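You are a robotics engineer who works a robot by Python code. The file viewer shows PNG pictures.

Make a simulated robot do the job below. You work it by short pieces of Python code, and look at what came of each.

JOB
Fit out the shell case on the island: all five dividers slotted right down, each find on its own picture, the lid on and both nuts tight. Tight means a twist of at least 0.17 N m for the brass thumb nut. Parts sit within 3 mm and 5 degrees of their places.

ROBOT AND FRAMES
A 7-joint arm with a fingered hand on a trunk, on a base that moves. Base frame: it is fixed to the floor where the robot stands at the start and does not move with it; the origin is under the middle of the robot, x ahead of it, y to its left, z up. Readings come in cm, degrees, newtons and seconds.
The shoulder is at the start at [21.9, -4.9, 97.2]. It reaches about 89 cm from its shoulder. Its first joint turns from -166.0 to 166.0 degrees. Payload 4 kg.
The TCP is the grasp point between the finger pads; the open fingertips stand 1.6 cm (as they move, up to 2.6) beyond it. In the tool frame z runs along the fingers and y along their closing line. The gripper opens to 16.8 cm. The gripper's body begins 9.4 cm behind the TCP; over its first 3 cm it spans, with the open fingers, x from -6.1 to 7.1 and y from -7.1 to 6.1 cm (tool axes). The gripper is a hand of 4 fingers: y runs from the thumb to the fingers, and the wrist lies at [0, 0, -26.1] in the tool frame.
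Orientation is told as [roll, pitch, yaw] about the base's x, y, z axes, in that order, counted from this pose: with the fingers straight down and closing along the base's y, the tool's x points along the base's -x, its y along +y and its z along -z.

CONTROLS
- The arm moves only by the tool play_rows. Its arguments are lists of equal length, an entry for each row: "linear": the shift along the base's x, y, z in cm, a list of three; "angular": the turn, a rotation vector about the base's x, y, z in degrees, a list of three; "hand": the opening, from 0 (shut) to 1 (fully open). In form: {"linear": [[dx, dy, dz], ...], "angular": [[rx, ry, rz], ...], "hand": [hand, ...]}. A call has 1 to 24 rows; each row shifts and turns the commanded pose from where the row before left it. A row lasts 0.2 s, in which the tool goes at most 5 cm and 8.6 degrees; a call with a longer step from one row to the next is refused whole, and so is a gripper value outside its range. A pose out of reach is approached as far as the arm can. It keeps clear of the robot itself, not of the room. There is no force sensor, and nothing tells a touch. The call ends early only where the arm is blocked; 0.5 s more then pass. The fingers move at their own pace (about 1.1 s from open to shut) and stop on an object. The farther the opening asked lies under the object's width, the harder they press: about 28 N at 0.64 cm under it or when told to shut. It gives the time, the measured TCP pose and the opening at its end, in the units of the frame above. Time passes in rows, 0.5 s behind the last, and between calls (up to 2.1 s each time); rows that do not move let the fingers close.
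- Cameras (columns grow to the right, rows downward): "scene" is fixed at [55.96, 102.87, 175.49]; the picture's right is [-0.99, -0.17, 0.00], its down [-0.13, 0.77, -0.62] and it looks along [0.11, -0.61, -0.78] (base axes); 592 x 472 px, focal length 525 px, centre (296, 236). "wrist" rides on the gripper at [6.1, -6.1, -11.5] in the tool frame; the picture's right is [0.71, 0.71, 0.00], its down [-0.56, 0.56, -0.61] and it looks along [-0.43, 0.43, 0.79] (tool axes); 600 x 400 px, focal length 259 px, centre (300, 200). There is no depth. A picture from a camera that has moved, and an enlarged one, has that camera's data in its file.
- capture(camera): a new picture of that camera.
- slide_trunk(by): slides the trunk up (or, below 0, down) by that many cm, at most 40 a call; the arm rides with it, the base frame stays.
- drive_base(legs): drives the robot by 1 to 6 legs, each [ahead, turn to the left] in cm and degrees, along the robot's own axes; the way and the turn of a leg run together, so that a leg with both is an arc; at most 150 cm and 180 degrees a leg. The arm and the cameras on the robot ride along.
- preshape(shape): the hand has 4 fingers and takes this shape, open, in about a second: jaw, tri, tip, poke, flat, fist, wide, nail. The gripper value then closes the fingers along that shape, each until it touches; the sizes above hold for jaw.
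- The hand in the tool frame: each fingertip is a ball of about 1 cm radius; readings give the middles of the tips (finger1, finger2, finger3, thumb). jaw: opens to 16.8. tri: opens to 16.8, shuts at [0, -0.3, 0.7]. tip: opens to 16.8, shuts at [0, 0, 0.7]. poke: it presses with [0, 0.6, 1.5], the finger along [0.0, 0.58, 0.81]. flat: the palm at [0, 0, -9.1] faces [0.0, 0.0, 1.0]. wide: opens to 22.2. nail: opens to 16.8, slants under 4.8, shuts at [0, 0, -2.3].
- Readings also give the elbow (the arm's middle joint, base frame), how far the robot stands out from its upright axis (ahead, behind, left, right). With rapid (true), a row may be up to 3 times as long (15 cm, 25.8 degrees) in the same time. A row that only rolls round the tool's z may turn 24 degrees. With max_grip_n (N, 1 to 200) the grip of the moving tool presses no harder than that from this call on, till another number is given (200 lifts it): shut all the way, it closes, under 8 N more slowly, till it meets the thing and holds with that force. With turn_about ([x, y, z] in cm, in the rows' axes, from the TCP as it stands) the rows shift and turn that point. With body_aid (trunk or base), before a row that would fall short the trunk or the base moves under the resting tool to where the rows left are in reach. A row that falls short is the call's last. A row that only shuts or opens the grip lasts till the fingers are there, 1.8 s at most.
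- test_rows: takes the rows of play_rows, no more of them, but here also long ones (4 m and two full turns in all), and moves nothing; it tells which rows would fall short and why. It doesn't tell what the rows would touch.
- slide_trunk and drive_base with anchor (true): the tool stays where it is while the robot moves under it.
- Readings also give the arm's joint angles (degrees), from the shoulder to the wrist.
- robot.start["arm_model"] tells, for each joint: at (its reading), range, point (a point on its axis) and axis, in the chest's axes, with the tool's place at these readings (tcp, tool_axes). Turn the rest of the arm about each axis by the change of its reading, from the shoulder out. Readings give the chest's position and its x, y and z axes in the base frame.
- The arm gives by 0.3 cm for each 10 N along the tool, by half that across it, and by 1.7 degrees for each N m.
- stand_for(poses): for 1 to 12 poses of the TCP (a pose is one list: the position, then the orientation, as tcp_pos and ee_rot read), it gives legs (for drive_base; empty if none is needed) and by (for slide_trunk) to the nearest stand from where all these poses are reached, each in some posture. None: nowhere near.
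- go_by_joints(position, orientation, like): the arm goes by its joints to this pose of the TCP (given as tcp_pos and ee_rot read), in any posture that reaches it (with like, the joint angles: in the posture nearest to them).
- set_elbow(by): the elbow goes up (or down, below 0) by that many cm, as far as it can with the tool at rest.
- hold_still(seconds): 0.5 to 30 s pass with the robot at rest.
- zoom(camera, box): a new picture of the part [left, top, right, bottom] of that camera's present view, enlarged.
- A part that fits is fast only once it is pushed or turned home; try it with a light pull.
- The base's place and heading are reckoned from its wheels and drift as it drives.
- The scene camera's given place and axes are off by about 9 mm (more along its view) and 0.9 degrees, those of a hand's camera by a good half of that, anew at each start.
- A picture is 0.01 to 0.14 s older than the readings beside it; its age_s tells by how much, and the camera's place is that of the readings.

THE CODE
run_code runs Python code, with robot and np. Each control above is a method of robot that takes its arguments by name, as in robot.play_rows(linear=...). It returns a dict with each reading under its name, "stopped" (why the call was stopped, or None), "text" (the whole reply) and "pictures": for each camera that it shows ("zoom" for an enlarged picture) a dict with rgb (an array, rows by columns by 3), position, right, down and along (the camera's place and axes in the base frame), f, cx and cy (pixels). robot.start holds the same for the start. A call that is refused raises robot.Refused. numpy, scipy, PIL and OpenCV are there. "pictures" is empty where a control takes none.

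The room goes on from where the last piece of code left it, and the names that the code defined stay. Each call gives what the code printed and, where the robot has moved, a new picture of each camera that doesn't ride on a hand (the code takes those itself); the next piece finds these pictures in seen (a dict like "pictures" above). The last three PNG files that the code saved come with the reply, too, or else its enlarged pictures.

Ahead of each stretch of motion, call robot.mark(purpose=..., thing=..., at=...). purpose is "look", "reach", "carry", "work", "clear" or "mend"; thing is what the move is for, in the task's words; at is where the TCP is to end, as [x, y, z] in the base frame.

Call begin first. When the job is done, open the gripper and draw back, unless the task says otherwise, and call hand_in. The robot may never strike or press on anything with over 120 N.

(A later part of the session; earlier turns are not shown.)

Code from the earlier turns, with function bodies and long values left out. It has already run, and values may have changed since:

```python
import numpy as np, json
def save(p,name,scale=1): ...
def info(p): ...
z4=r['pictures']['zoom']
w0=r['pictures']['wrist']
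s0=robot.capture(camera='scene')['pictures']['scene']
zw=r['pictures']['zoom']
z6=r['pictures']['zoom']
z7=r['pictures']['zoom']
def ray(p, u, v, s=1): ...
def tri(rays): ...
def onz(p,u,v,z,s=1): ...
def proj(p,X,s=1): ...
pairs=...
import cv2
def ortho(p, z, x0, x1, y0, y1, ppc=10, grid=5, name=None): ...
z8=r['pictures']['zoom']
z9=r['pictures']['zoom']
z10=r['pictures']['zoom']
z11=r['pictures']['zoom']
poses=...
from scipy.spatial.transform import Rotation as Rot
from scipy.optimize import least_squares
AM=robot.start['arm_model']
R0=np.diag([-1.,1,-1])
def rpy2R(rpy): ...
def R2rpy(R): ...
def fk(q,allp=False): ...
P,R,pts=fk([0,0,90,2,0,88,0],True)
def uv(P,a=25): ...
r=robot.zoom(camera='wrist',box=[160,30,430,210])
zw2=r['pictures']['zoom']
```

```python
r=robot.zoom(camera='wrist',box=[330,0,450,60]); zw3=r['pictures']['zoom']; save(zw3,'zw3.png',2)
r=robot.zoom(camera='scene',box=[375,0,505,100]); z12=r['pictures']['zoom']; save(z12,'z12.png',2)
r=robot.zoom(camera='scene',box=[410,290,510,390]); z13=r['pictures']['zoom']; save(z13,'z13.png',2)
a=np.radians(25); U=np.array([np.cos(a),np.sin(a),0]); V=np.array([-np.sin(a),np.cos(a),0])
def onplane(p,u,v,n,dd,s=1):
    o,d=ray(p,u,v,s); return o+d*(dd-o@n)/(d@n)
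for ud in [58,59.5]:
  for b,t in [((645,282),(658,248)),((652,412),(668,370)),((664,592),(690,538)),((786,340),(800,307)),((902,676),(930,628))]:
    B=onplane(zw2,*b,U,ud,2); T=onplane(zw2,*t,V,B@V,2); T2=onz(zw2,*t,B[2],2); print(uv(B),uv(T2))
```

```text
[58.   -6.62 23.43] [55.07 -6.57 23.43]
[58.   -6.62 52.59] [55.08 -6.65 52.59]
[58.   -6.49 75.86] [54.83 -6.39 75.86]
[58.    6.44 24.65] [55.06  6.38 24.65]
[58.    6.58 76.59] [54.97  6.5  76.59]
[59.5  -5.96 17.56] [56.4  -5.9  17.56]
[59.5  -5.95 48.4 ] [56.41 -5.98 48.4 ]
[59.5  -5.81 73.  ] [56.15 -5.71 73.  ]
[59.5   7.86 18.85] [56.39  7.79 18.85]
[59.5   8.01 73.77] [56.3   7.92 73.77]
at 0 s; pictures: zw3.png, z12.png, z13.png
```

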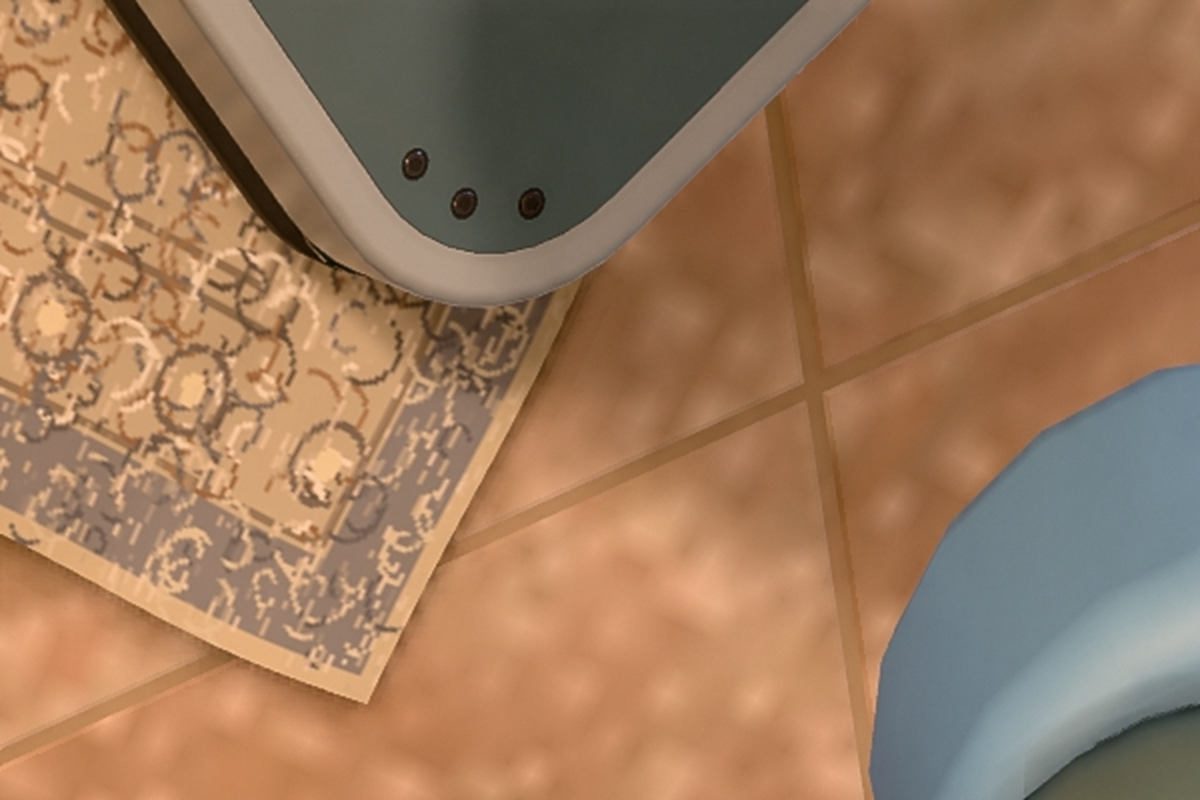

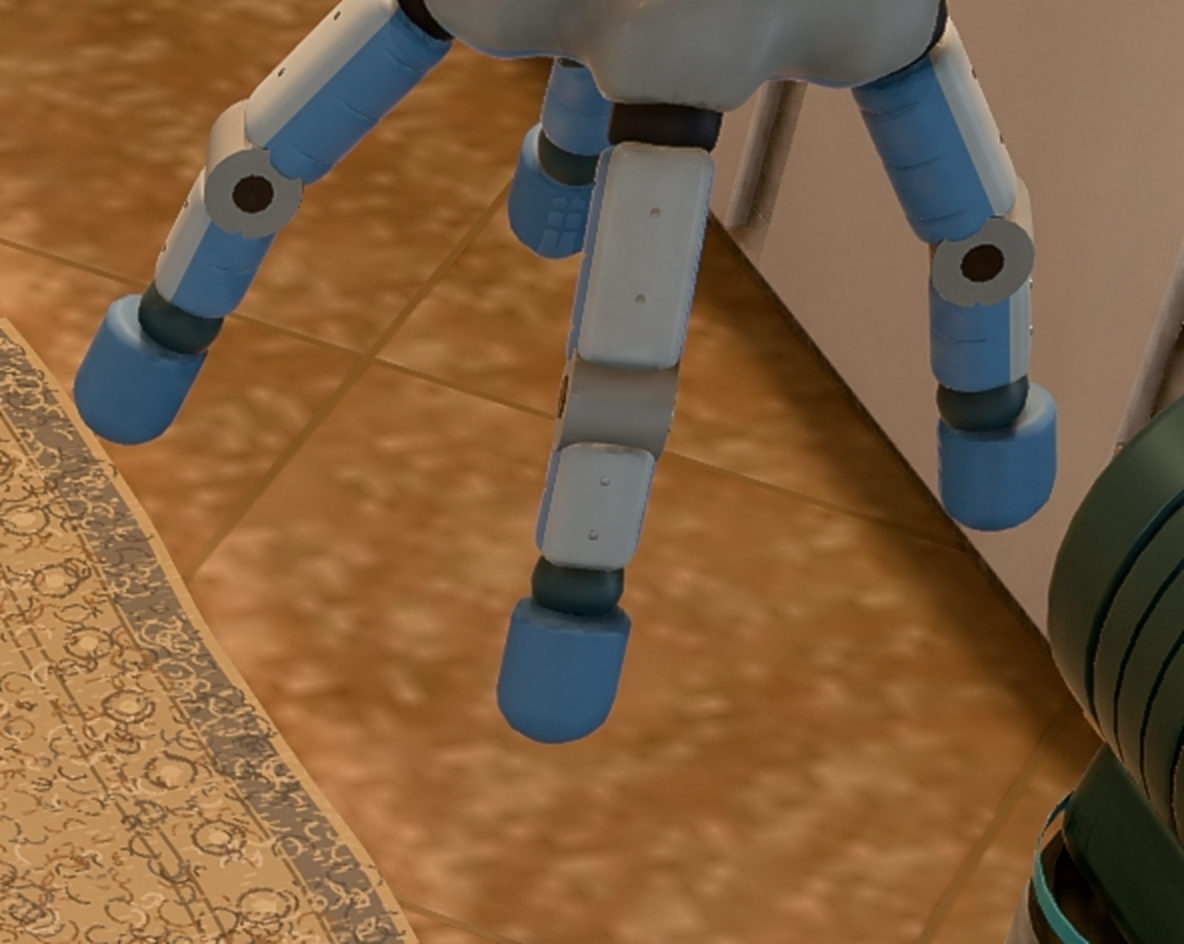

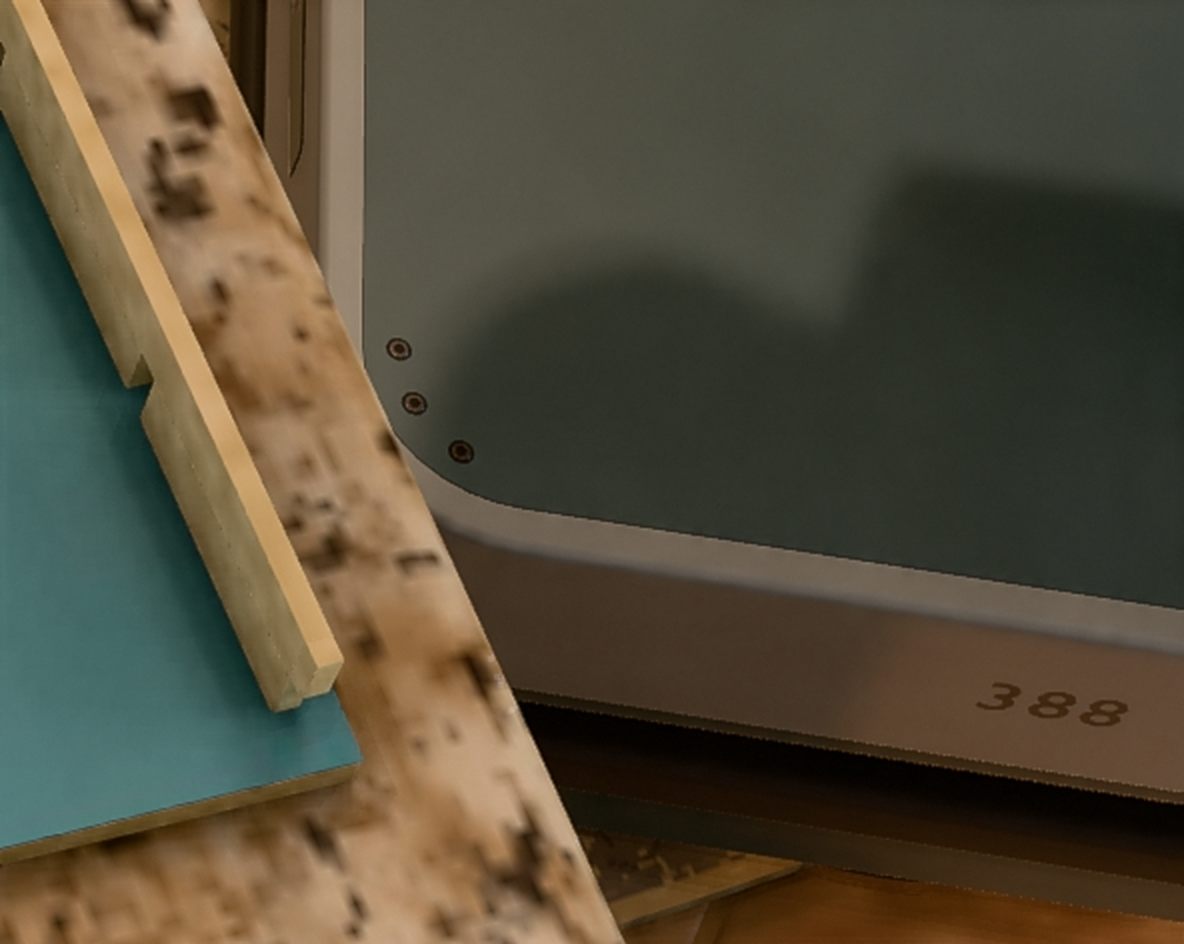

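```python
def adj(p,dx):
    # world-frame correction of a camera: dx = 3 shift + 3 rotvec(deg)
    Rm=Rot.from_rotvec(np.radians(dx[3:6])).as_matrix(); q=dict(p)
    q['position']=np.array(p['position'])+dx[:3]
    for k in('right','down','along'): q[k]=Rm@np.array(p[k])
    return q
pairs2=dict(pairs); 
pairs2.update({'s1':((z13,399,349),(zw3,415,164)),'s2':((z13,414,403),(zw3,464,203)),'s3':((z13,461,452),(zw3,532,203)),'scal':((z7,206,368),(zw,752,552)),'slot1':((z6,201,551),(zw,481,612))})
del pairs2['floorcorner'], pairs2['slot1']
tips0=np.array([[52,3.05,113.5],[42.66,12.38,113.5],[33.33,3.05,113.5],[42.66,-6.28,113.5]])
tipuv=np.array([[131,392],[556,690],[997,478],[556,212]])
keys=list(pairs2)
def res(x):
    r=[]
    for i,k in enumerate(keys):
        X=x[12+3*i:15+3*i]; a,b=pairs2[k]
        r+=list((proj(adj(a[0],x[:6]),X,2)-a[1:])/a[0]['f']/2*1000/1.0)
        r+=list((proj(adj(b[0],x[6:12]),X,2)-b[1:])/b[0]['f']/2*1000/2.0)
    r+=list(((proj(adj(z12,x[:6]),tips0,2)-tipuv)/z12['f']/2*1000/2).ravel())
    r+=list(x[:3]/0.7)+list(x[3:6]/0.7)+list(x[6:9]/0.35)+list(x[9:12]/0.4)
    return np.array(r)
x0=np.concatenate([np.zeros(12)]+[tri([ray(*pairs2[k][0],2),ray(*pairs2[k][1],2)])[0] for k in keys])
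S=least_squares(res,x0); x=S.x; print(x[:12],S.fun)
for i,k in enumerate(keys): print(k,x[12+3*i:15+3*i],uv(x[12+3*i:15+3*i]))
dS0=x[:6].copy(); dW0=x[6:12].copy()
print('base top front',[onz(adj(zw3,dW0),u,v,x[12+3*keys.index('s1')+2],2) for u,v in[(190,0),(340,230),(870,0),(620,250)]])
print('skirt',[onz(adj(z11,dS0),597,260,z,2) for z in (5,10,15,20)],[onz(adj(zw3,dW0),200,135,z,2) for z in (5,10,15,20)])
for ud in [58,59,60]:
    print([uv(onplane(adj(zw2,dW0),u,v,U,ud,2)) for u,v in[(645,282),(424,154),(185,515),(664,592)]])
print([uv(onz(adj(z11,dS0),u,v,92,2)) for u,v in [(400,0),(600,370),(770,740),(638,592)]])
```

```text
[-0.56 -0.37 -0.52  0.65  0.11 -0.55 -0.24 -0.02  0.13  0.04  0.2  -0.03] [ 0.24  0.26 -0.29  0.19 -0.02 -0.02  0.02 -0.01 -0.11 -0.08  0.12 -0.07  0.24  0.19 -0.3   0.19 -0.2  -0.22  0.16 -0.11 -0.23 -0.24  0.18 -0.12
  0.38  0.55 -0.4   0.28 -0.14 -0.02  0.11 -0.06 -0.06 -0.01  0.05 -0.02 -0.03 -0.    0.02 -0.01 -0.36 -0.33  0.45 -0.29  1.14  0.66  0.37 -0.58
 -1.27 -0.26  0.45  0.15 -0.79 -0.53 -0.75  0.94  0.15 -0.78 -0.68 -0.06  0.38  0.11  0.51 -0.07]
star [75.11 29.7  93.6 ] [80.62 -4.83 93.6 ]
cockle [68.23 26.68 93.58] [73.12 -4.65 93.58]
urchin [65.27 33.54 93.59] [73.33  2.81 93.59]
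dollar [69.67 42.75 93.6 ] [81.21  9.3  93.6 ]
rim corner [63.41  8.09 96.86] [ 60.89 -19.46  96.86]
in corner [63.58 10.74 96.88] [ 62.16 -17.13  96.88]
nut [76.53  9.22 94.19] [ 73.25 -23.99  94.19]
s1 [23.08 16.45 24.28] [27.87  5.16 24.28]
s2 [22.57 18.42 24.28] [28.24  7.15 24.28]
s3 [21.01 19.97 24.23] [27.48  9.22 24.23]
scal [72.4  36.58 93.58] [81.07  2.55 93.58]
base top front [array([25.61,  8.08, 24.28]), array([25.85, 16.18, 24.28]), array([10.66, 22.99, 24.28]), array([19.72, 23.06, 24.28])]
skirt [array([ 25.23, -16.26,   5.  ]), array([ 26.11, -12.76,  10.  ]), array([27.  , -9.27, 15.  ]), array([27.89, -5.78, 20.  ])] [array([25.82, 13.66,  5.  ]), array([26.26, 12.97, 10.  ]), array([26.7 , 12.28, 15.  ]), array([27.13, 11.58, 20.  ])]
[array([58.  , -6.1 , 21.47]), array([ 58.  , -27.74,   7.1 ]), array([ 58.  , -27.73,  81.77]), array([58.  , -6.14, 75.25])]
[array([59.  , -5.64, 17.52]), array([ 59.  , -28.1 ,   2.59]), array([ 59.  , -28.09,  80.1 ]), array([59.  , -5.69, 73.33])]
[array([60.  , -5.18, 13.56]), array([ 60.  , -28.47,  -1.91]), array([ 60.  , -28.46,  78.43]), array([60.  , -5.23, 71.42])]
[array([59.42,  2.52, 92.  ]), array([58.35, 29.53, 92.  ]), array([58.87, 49.46, 92.  ]), array([61.64, 41.29, 92.  ])]
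at 0 s; pictures: none, as the robot has not moved
```

```python
A=23.3
def S_(p,u,v,z): return uv(onz(adj(p,dS0),u,v,z,2),A)
for zt in [96.0,96.5]:
    print('top',zt)
    print('L1',S_(z8,607,85,zt),S_(z9,773,618,zt),'notches',S_(z8,645,345,zt),S_(z8,688,633,zt),S_(z9,707,157,zt))
    print('S1',S_(z8,426,280,zt),S_(z9,511,444,zt))
    print('L2',S_(z8,205,150,zt),S_(z9,296,712,zt))
    print('S2',S_(z8,138,561,zt),S_(z9,189,808,zt))
    print('S3',uv(onz(adj(z4,dS0),286,56,zt),A),S_(z13,331,664,zt))
for zb in [92.6,93]:
    print('bottoms',zb,S_(z9,797,696,zb),S_(z9,540,526,zb),S_(z9,333,787,zb),S_(z9,229,883,zb),S_(z13,289,709,zb))
    print('case bottom',S_(z7,128,806,zb),S_(z7,1085,615,zb))
print('rim',[S_(*a,96.87) for a in[(z6,83,235),(z6,1036,85),(z7,113,712),(z7,1105,518)]])
print('rim in',[S_(*a,96.87) for a in[(z6,149,292),(z6,1016,153),(z7,146,621),(z7,1027,452)]])
```

```text
top 96.0
L1 [ 96.99 -15.67  96.  ] [97.08 15.38 96.  ] notches [97.02 -8.84 96.  ] [97.03 -1.81 96.  ] [97.01  6.05 96.  ]
S1 [100.64 -11.4   96.  ] [100.67  11.08  96.  ]
L2 [104.26 -15.72  96.  ] [104.33  15.35  96.  ]
S2 [106.03  -5.75  96.  ] [106.03  16.71  96.  ]
S3 [62.09 20.43 96.  ] [61.55 42.8  96.  ]
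top 96.5
L1 [ 96.95 -15.11  96.5 ] [97.04 15.74 96.5 ] notches [96.98 -8.32 96.5 ] [97.   -1.34 96.5 ] [96.98  6.47 96.5 ]
S1 [100.59 -10.87  96.5 ] [100.61  11.47  96.5 ]
L2 [104.18 -15.16  96.5 ] [104.25  15.71  96.5 ]
S2 [105.94  -5.26  96.5 ] [105.93  17.06  96.5 ]
S3 [62.28 20.76 96.5 ] [61.74 42.98 96.5 ]
bottoms 92.6 [97.13 14.52 92.6 ] [100.77  10.21  92.6 ] [104.43  14.47  92.6 ] [106.14  15.87  92.6 ] [61.32 42.14 92.6 ]
case bottom [85.43 17.04 92.6 ] [61.41 17.19 92.6 ]
bottoms 93 [97.1 14.8 93. ] [100.72  10.52  93.  ] [104.37  14.75  93.  ] [106.07  16.14  93.  ] [61.47 42.29 93.  ]
case bottom [85.46 17.31 93.  ] [61.56 17.46 93.  ]
rim [array([ 85.43, -17.82,  96.87]), array([ 61.43, -17.6 ,  96.87]), array([85.56, 17.28, 96.87]), array([61.55, 17.44, 96.87])]
rim in [array([ 84.21, -15.42,  96.87]), array([ 62.62, -15.25,  96.87]), array([84.31, 14.92, 96.87]), array([62.7 , 15.08, 96.87])]
at 0 s; pictures: none, as the robot has not moved
```

```python
A=23.2
zt=96.25
print('L1',[S_(*a,zt)[:2] for a in[(z8,607,85),(z8,645,345),(z8,688,633),(z9,707,157),(z9,773,618)]])
print('L2',[S_(*a,zt)[:2] for a in[(z8,205,150),(z8,240,521),(z8,273,861),(z9,267,365),(z9,296,712)]])
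print('far wall slots',[S_(*a,96.87)[:2] for a in[(z6,201,552),(z6,263,802),(z7,84,416)]])
print('near wall slots',[S_(*a,96.87)[:2] for a in[(z6,1128,397),(z7,871,57),(z7,954,255)]])
print('end slots',[S_(*a,96.87)[:2] for a in[(z6,482,232),(z6,767,188),(z7,488,563),(z7,778,505)]])
print('S3 notches',uv(onz(adj(z4,dS0),333,212,92.9),A),S_(z13,135,405,92.9))
r=robot.zoom(camera='scene',box=[120,95,220,175]); z14=r['pictures']['zoom']; save(z14,'z14.png',2)
r=robot.zoom(camera='scene',box=[170,70,310,150]); z15=r['pictures']['zoom']; save(z15,'z15.png',2)
r=robot.zoom(camera='scene',box=[180,190,280,280]); z16=r['pictures']['zoom']; save(z16,'z16.png',2)
```

```text
L1 [array([ 97.  , -15.22]), array([97.01, -8.41]), array([97.02, -1.41]), array([96.98,  6.43]), array([97.03, 15.73])]
L2 [array([104.25, -15.26]), array([104.23,  -5.85]), array([104.21,   2.  ]), array([104.22,   8.97]), array([104.26,  15.72])]
far wall slots [array([84.54, -6.33]), array([84.55,  1.58]), array([84.53,  8.65])]
near wall slots [array([62.46, -6.16]), array([62.36,  1.71]), array([62.4 ,  8.76])]
end slots [array([ 76.03, -15.46]), array([ 68.92, -15.36]), array([76.11, 15.33]), array([68.96, 15.31])]
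S3 notches [61.94 28.9  92.9 ] [61.8  36.16 92.9 ]
at 0 s; pictures: z14.png, z15.png, z16.png
```

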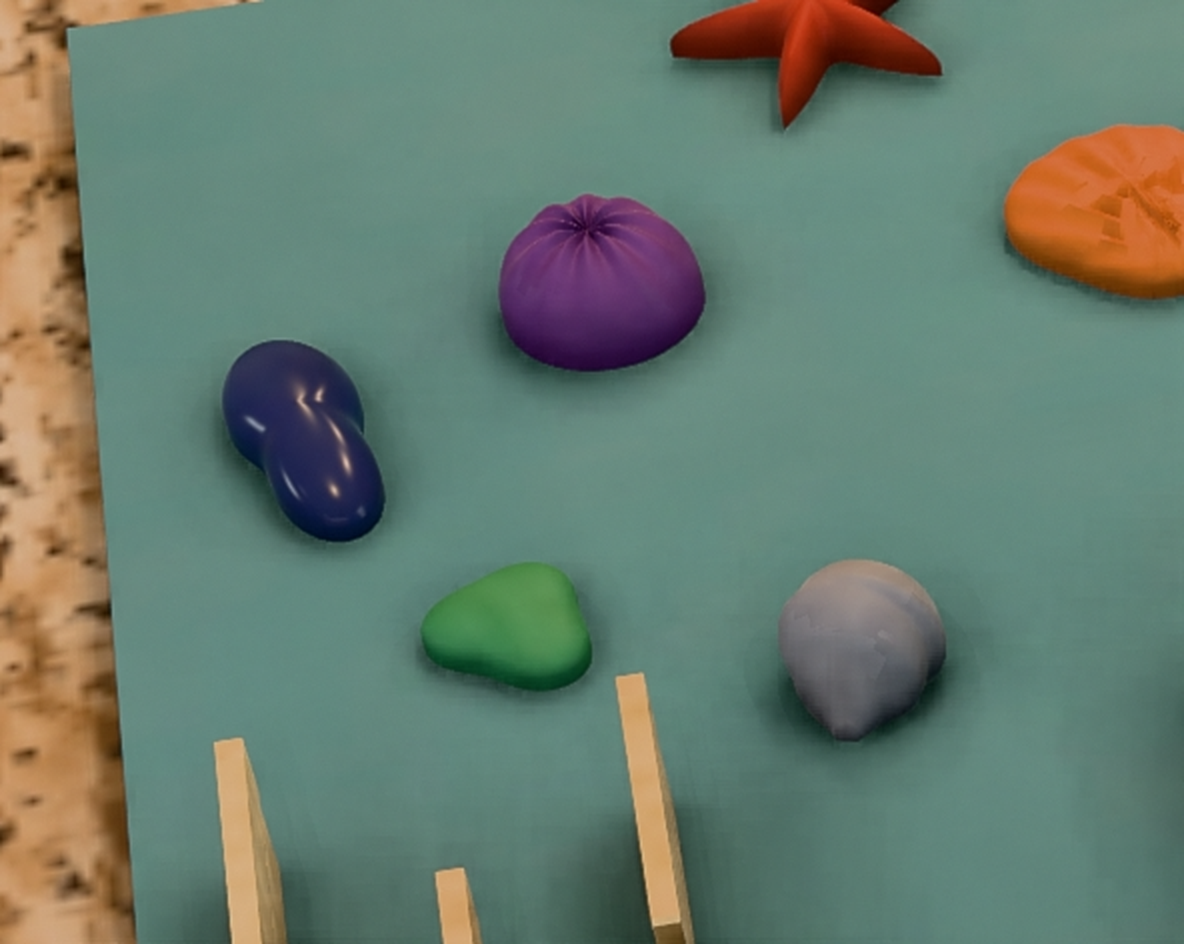

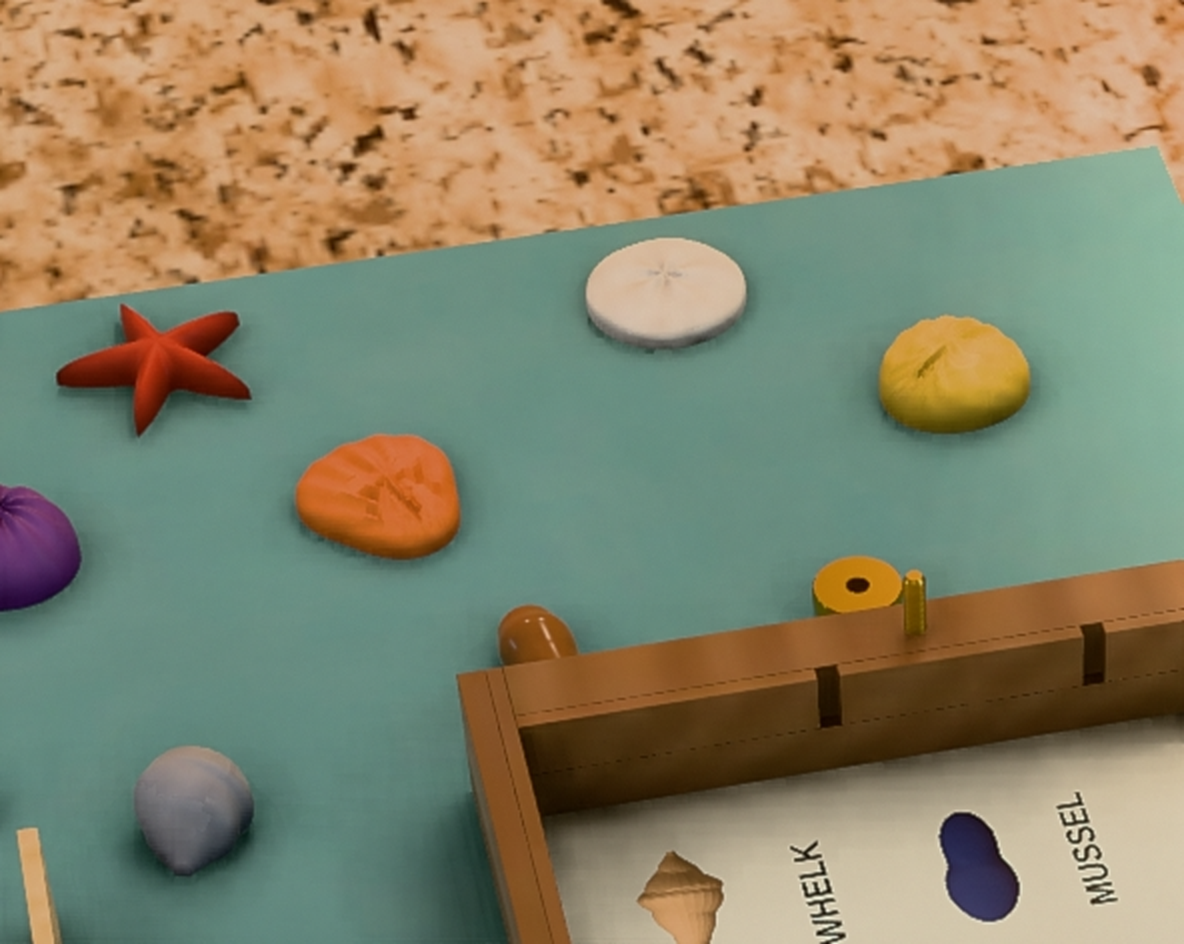

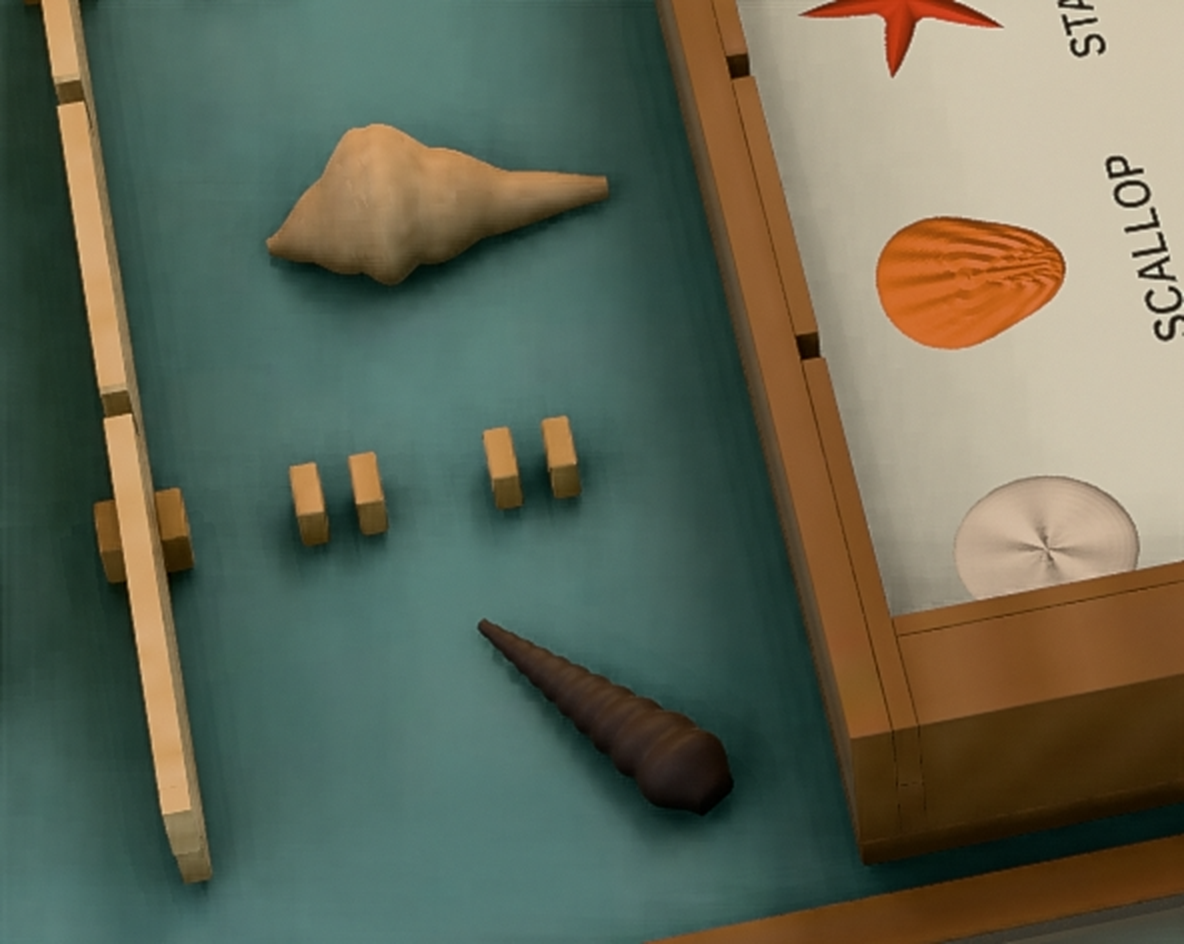

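```python
a=np.radians(A); U=np.array([np.cos(a),np.sin(a),0]); V=np.array([-np.sin(a),np.cos(a),0])
def W(u,v,z): return u*U+v*V+np.array([0,0,z])
def show(r):
    print({k:r[k] for k in r if k not in('pictures','text','arm_model','stands out','chest axes')})
robot.mark(purpose='reach',thing='long divider',at=[52,25,119.5])
r=robot.preshape(shape='tip'); show(r)
r=robot.slide_trunk(by=5.3); show(r)
r=robot.drive_base(legs=[[15.4,23.2]]); show(r); last=r
r=robot.capture(camera='wrist'); w1=r['pictures']['wrist']; save(w1,'w1.png',2); print(info(w1))
r=robot.zoom(camera='wrist',box=[220,0,420,130]); zw4=r['pictures']['zoom']; save(zw4,'zw4.png',2)
r=robot.zoom(camera='scene',box=[250,0,490,192]); z17=r['pictures']['zoom']; save(z17,'z17.png',2)
```

```text
{'stopped': None, 'time_s': 0.9, 'tcp_pos': [42.66, 3.05, 114.21], 'ee_rot': [0.0, 0.0, -0.1], 'grip_width': 16.79, 'shape': 'tip', 'fingertips': [[12.0, 0.02, -0.87], [0.0, 9.33, 0.69], [-12.04, -0.02, -0.89], [0.01, -9.33, 0.72]], 'joint angles': [17.2, -38.0, -18.9, 97.7, 0.0, 101.2, -69.1], 'elbow': [16.97, -6.55, 131.12], 'trunk travel left (down, up)': [-53.6, 5.4], 'robot x, y, heading': [0.53, 0.21, -0.3], 'chest position': [0.04, 0.05, 105.1]}
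{'stopped': None, 'time_s': 2.1, 'tcp_pos': [42.65, 3.03, 119.48], 'ee_rot': [0.0, 0.0, -0.1], 'grip_width': 16.79, 'shape': 'tip', 'fingertips': [[12.4, -0.06, -1.26], [0.0, 9.33, 0.69], [-12.4, 0.01, -1.3], [0.01, -9.33, 0.72]], 'joint angles': [17.0, -37.7, -19.0, 97.9, 0.0, 101.2, -69.2], 'elbow': [17.03, -6.67, 136.38], 'trunk travel left (down, up)': [-58.9, 0.1], 'robot x, y, heading': [0.53, 0.21, -0.3], 'chest position': [0.04, 0.04, 110.47]}
{'stopped': None, 'time_s': 4.2, 'tcp_pos': [52.73, 22.93, 119.56], 'ee_rot': [0.0, -0.1, 23.5], 'grip_width': 16.79, 'shape': 'tip', 'fingertips': [[12.4, -0.06, -1.26], [0.0, 9.33, 0.69], [-12.4, 0.01, -1.3], [0.01, -9.33, 0.72]], 'joint angles': [16.9, -37.7, -19.0, 97.7, 0.0, 101.3, -69.2], 'elbow': [33.15, 3.78, 136.42], 'trunk travel left (down, up)': [-58.9, 0.1], 'robot x, y, heading': [15.04, 3.0, 23.2], 'chest position': [14.77, 3.02, 110.52]}
{'position': [49.49, 14.94, 130.94], 'right': [-0.9309, 0.3651, 0.0], 'down': [0.2881, 0.7344, 0.6144], 'along': [0.2243, 0.572, -0.789], 'f': 259.0, 'cx': 300.0, 'cy': 200.0, 'age_s': 0.043, 'rgb': (400, 600, 3)}
at 4 s; pictures: scene, w1.png, zw4.png, z17.png
```

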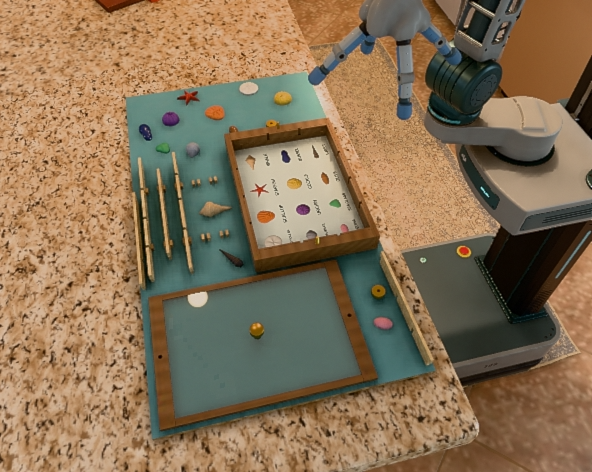

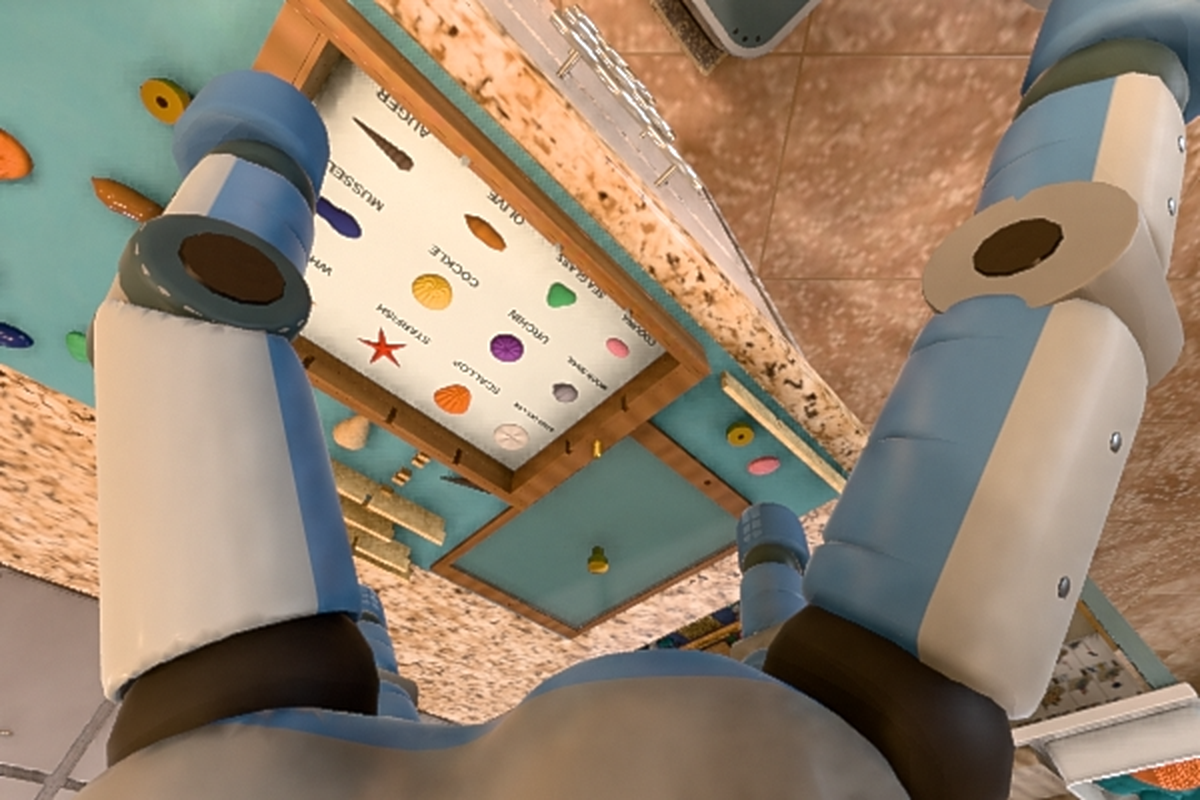

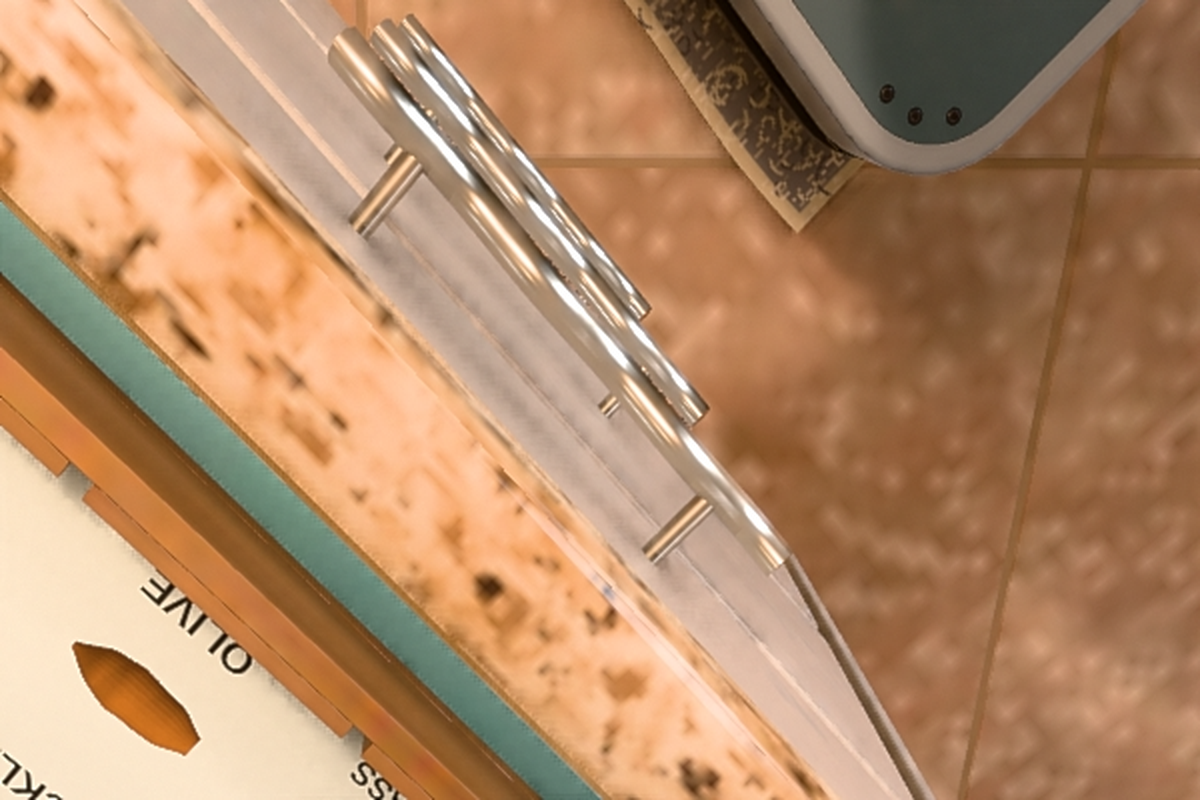

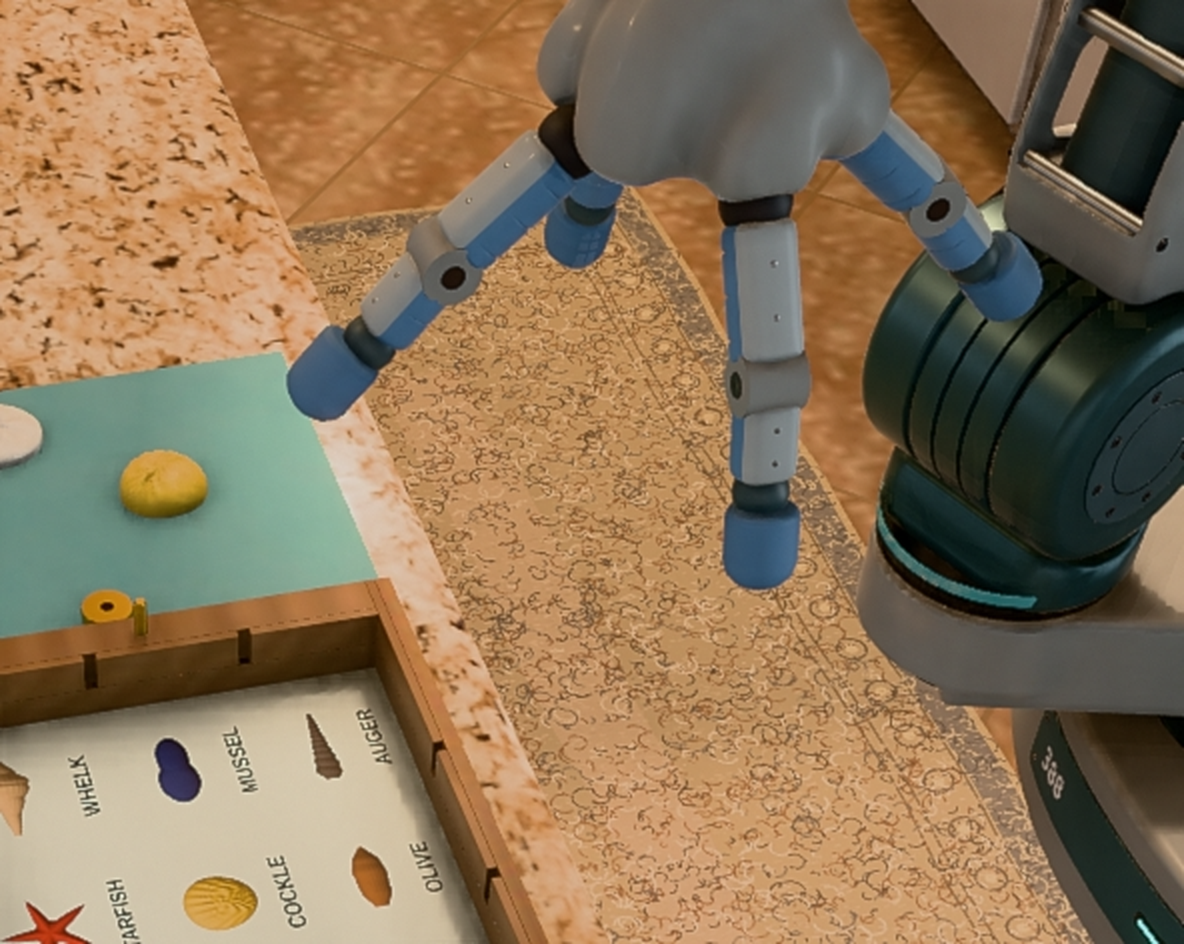

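```python
def adjw(p,Rt,dt):
    # wrist camera correction given in the tool frame
    return adj(p,np.concatenate([Rt@dt[:3],Rt@dt[3:]]))
dWt=np.concatenate([R0.T@dW0[:3],R0.T@dW0[3:]])
R1=rpy2R(last['ee_rot'])
q=adjw(zw4,R1,dWt); q2=adj(zw2,dW0)
for a1,a2 in [((644,312),(833,321)),((410,20),(621,234)),((780,562),(992,645)),((345,45),(622,516)),((652,556),(902,676))]:
    X,e=tri([ray(q,*a1,2),ray(q2,*a2,2)]); print(uv(X,A),e)
for z in (20,24): print('handle outer',[uv(onz(q,u,v,z,2),A) for u,v in[(416,14),(651,306),(560,197),(475,92)]])
print('base front',[uv(onz(q,u,v,24.3,2),A) for u,v in[(740,0),(835,135)]],[uv(onz(q,u,v,18,2),A) for u,v in[(722,0),(820,130)]])
print('screws',[uv(onz(q,u,v,24.28,2),A) for u,v in[(887,94),(915,116),(953,116)]], uv(np.array(last['chest position']),A))
```

```text
[54.61 12.22 22.97] [np.float64(0.17333546836134425), np.float64(0.1733354683613325)]
[54.52 -7.7  24.47] [np.float64(0.2690240197434037), np.float64(0.269024019743406)]
[54.5  12.41 75.74] [np.float64(0.03932244422926359), np.float64(0.03932244422924579)]
[54.65 -7.76 75.99] [np.float64(0.22377893656248682), np.float64(0.22377893656248735)]
[57.48  8.89 76.4 ] [np.float64(0.17707491511421256), np.float64(0.1770749151142064)]
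handle outer [array([54.08, -7.48, 20.  ]), array([54.09, 12.92, 20.  ]), array([54.23,  4.7 , 20.  ]), array([54.24, -2.56, 20.  ])]
handle outer [array([53.98, -7.42, 24.  ]), array([53.98, 12.25, 24.  ]), array([54.11,  4.32, 24.  ]), array([54.13, -2.68, 24.  ])]
base front [array([40.99,  4.55, 24.3 ]), array([40.97, 13.1 , 24.3 ])] [array([41.13,  4.43, 18.  ]), array([40.86, 13.38, 18.  ])]
screws [array([37.75, 13.61, 24.28]), array([37.22, 15.56, 24.28]), array([35.69, 17.07, 24.28])] [ 14.77  -3.04 110.52]
at 4 s; pictures: none, as the robot has not moved
```

```python
robot.mark(purpose='reach',thing='long divider',at=[63.8,27.7,119.5])
r=robot.drive_base(legs=[[12.0,0]]); show(r); last=r
print(uv(np.array(last['chest position']),A),uv(np.array(last['tcp_pos']),A))
WV=[]  # wrist views in the final stand
def wcap(box=None,name=None,s=2):
    p=(robot.capture(camera='wrist')['pictures']['wrist'] if box is None else robot.zoom(camera='wrist',box=box)['pictures']['zoom'])
    if name: save(p,name,s)
    return p
def scap(box=None,name=None,s=2):
    p=(robot.capture(camera='scene')['pictures']['scene'] if box is None else robot.zoom(camera='scene',box=box)['pictures']['zoom'])
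    if name: save(p,name,s)
    return p
w2=wcap(None,'w2.png'); print(info(w2))
w2a=wcap([150,0,450,200],'w2a.png'); w2b=wcap([150,140,450,340],'w2b.png')
```

```text
{'stopped': None, 'time_s': 5.5, 'tcp_pos': [63.55, 27.61, 119.49], 'ee_rot': [0.0, 0.1, 23.5], 'grip_width': 16.79, 'shape': 'tip', 'fingertips': [[12.4, -0.06, -1.26], [0.0, 9.33, 0.69], [-12.4, 0.01, -1.3], [0.01, -9.33, 0.72]], 'joint angles': [16.9, -37.8, -19.0, 97.7, 0.0, 101.3, -69.2], 'elbow': [44.01, 8.34, 136.6], 'trunk travel left (down, up)': [-58.9, 0.1], 'robot x, y, heading': [25.94, 8.06, 23.7], 'chest position': [25.73, 7.72, 110.56]}
[ 26.69  -3.04 110.56] [ 69.29   0.34 119.49]
{'position': [60.4, 19.66, 131.08], 'right': [-0.9309, 0.3652, -0.0017], 'down': [0.2871, 0.7347, 0.6146], 'along': [0.2258, 0.5716, -0.7888], 'f': 259.0, 'cx': 300.0, 'cy': 200.0, 'age_s': 0.031, 'rgb': (400, 600, 3)}
at 5 s; pictures: scene, w2.png, w2a.png, w2b.png
```

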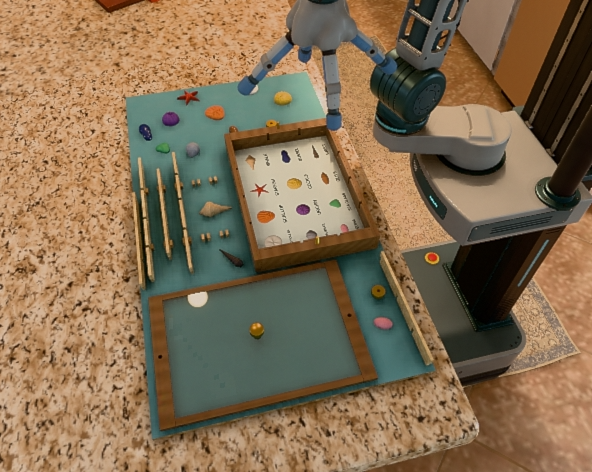

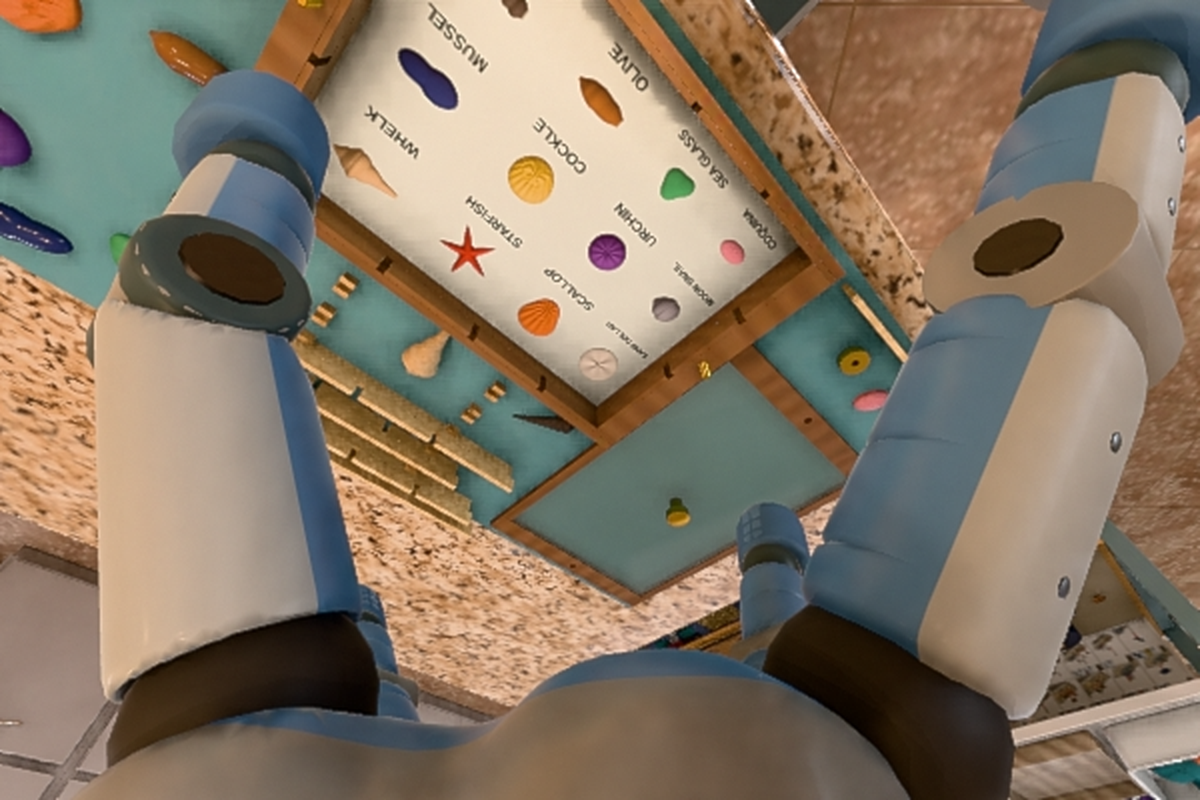

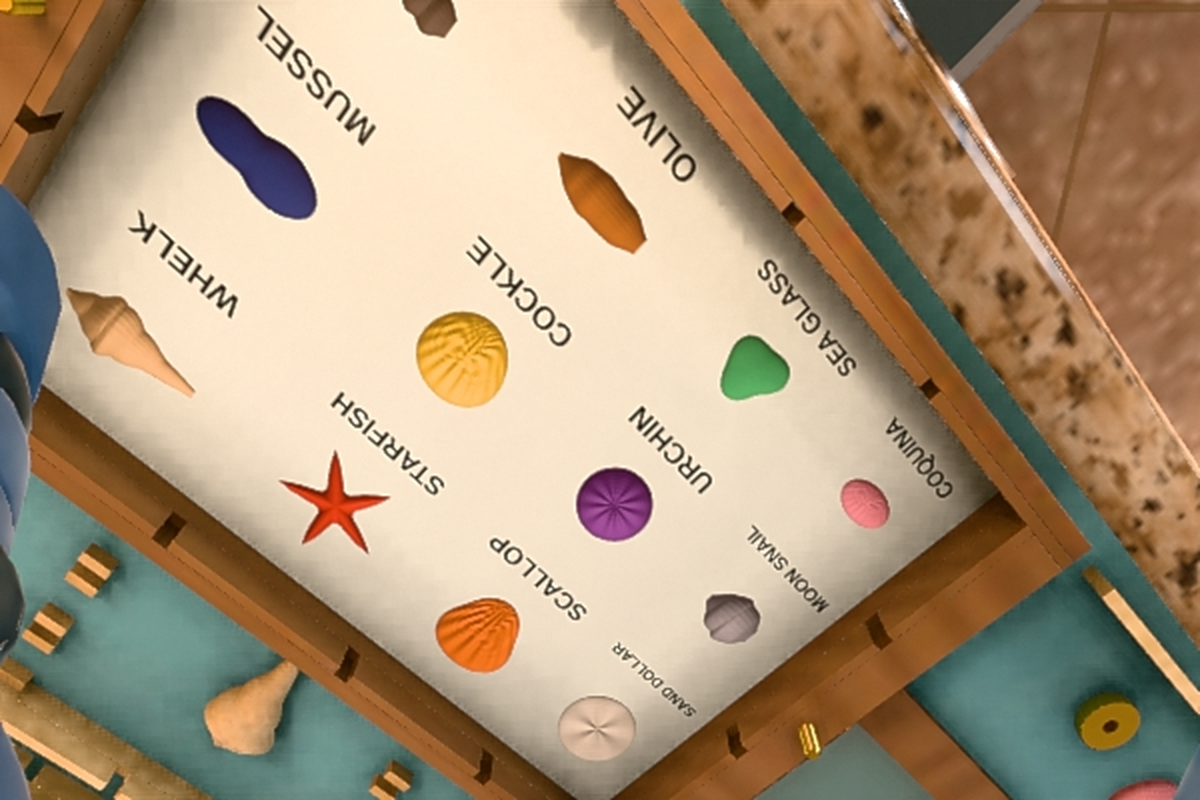

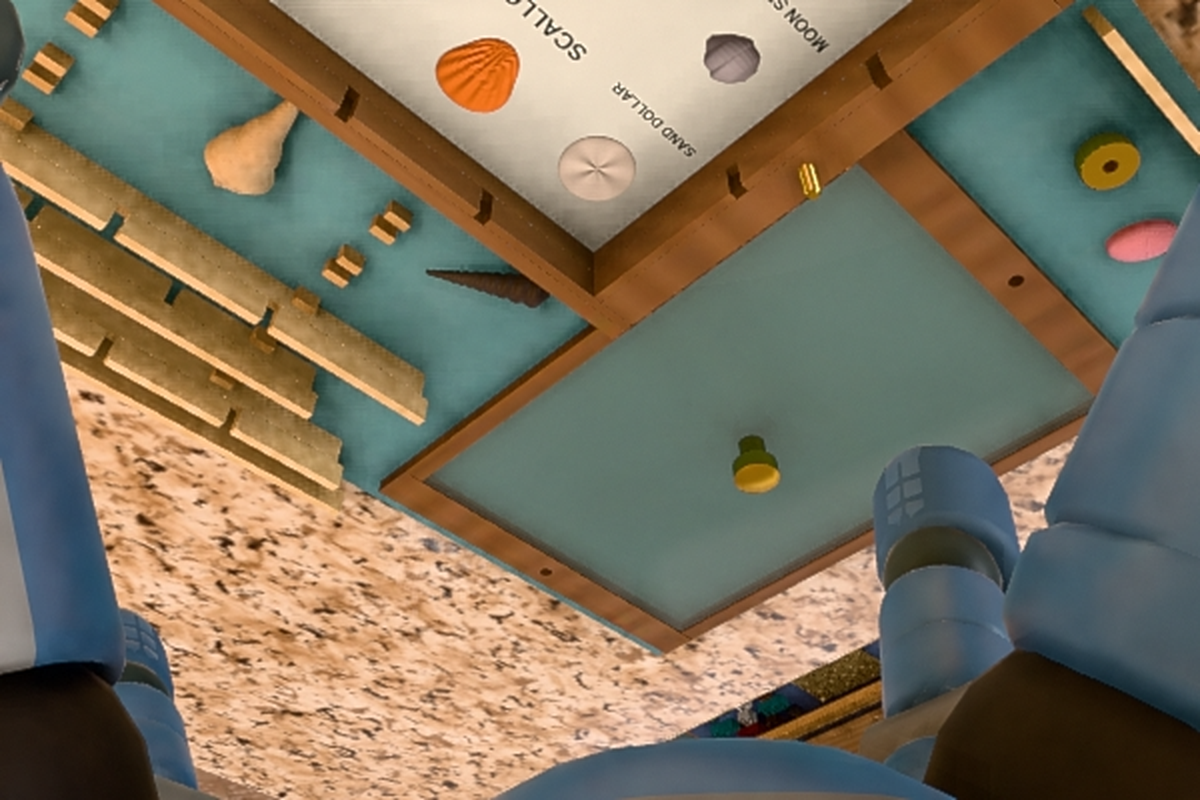

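```python
import time
def mosaic(cam,box,k=6):
    full=robot.capture(camera=cam)['pictures'][cam]
    H,Wd=np.shape(full['rgb'])[:2]; tw,th=Wd/k,H/k
    l,t,r_,b=box; out=np.zeros((int((b-t)*k),int((r_-l)*k),3),np.uint8)
    nx=max(1,int(np.ceil((r_-l-tw)/(tw-4)))+1); ny=max(1,int(np.ceil((b-t-th)/(th-4)))+1)
    xs=np.linspace(l,r_-tw,nx) if nx>1 else [(l+r_-tw)/2]; ys=np.linspace(t,b-th,ny) if ny>1 else [(t+b-th)/2]
    P=dict(full); f0=525.2 if cam=='scene' else full['f']
    P['f']=f0*k; P['cx']=(full['cx']-l)*k; P['cy']=(full['cy']-t)*k
    for y in ys:
        for x in xs:
            x=min(max(x,0),Wd-tw); y=min(max(y,0),H-th)
            z=robot.zoom(camera=cam,box=[int(np.floor(x)),int(np.floor(y)),min(Wd,int(np.ceil(x+tw))),min(H,int(np.ceil(y+th)))])['pictures']['zoom']
            s=P['f']/z['f']
            M=np.array([[s,0,P['cx']-0.5-s*(z['cx']-0.5)],[0,s,P['cy']-0.5-s*(z['cy']-0.5)]])
            im=cv2.warpAffine(np.asarray(z['rgb']).astype(np.uint8),M,out.shape[1::-1],flags=cv2.INTER_CUBIC,borderMode=cv2.BORDER_REPLICATE)
            m=cv2.warpAffine(np.ones((H,Wd),np.uint8),M,out.shape[1::-1],flags=cv2.INTER_NEAREST)>0
            out[m]=im[m]
    P['rgb']=out; P['cam']=cam
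    return P
t0=time.time()
SM=mosaic('scene',[60,50,480,460]); print(time.time()-t0,SM['rgb'].shape)
W2=mosaic('wrist',[0,0,470,330],4); print(time.time()-t0)
save(SM,'SM.png',0.6); save(W2,'W2.png',0.8)
print({k:v for k,v in W2.items() if k!='rgb'})
```

```text
58.67172574996948 (2460, 2520, 3)
78.83851861953735
{'position': array([ 60.4 ,  19.66, 131.08]), 'right': array([-0.93,  0.37, -0.  ]), 'down': array([0.29, 0.73, 0.61]), 'along': array([ 0.23,  0.57, -0.79]), 'f': 1036.0, 'cx': 1200.0, 'cy': 800.0, 'age_s': 0.031, 'cam': 'wrist'}
at 5 s; pictures: SM.png, W2.png
```

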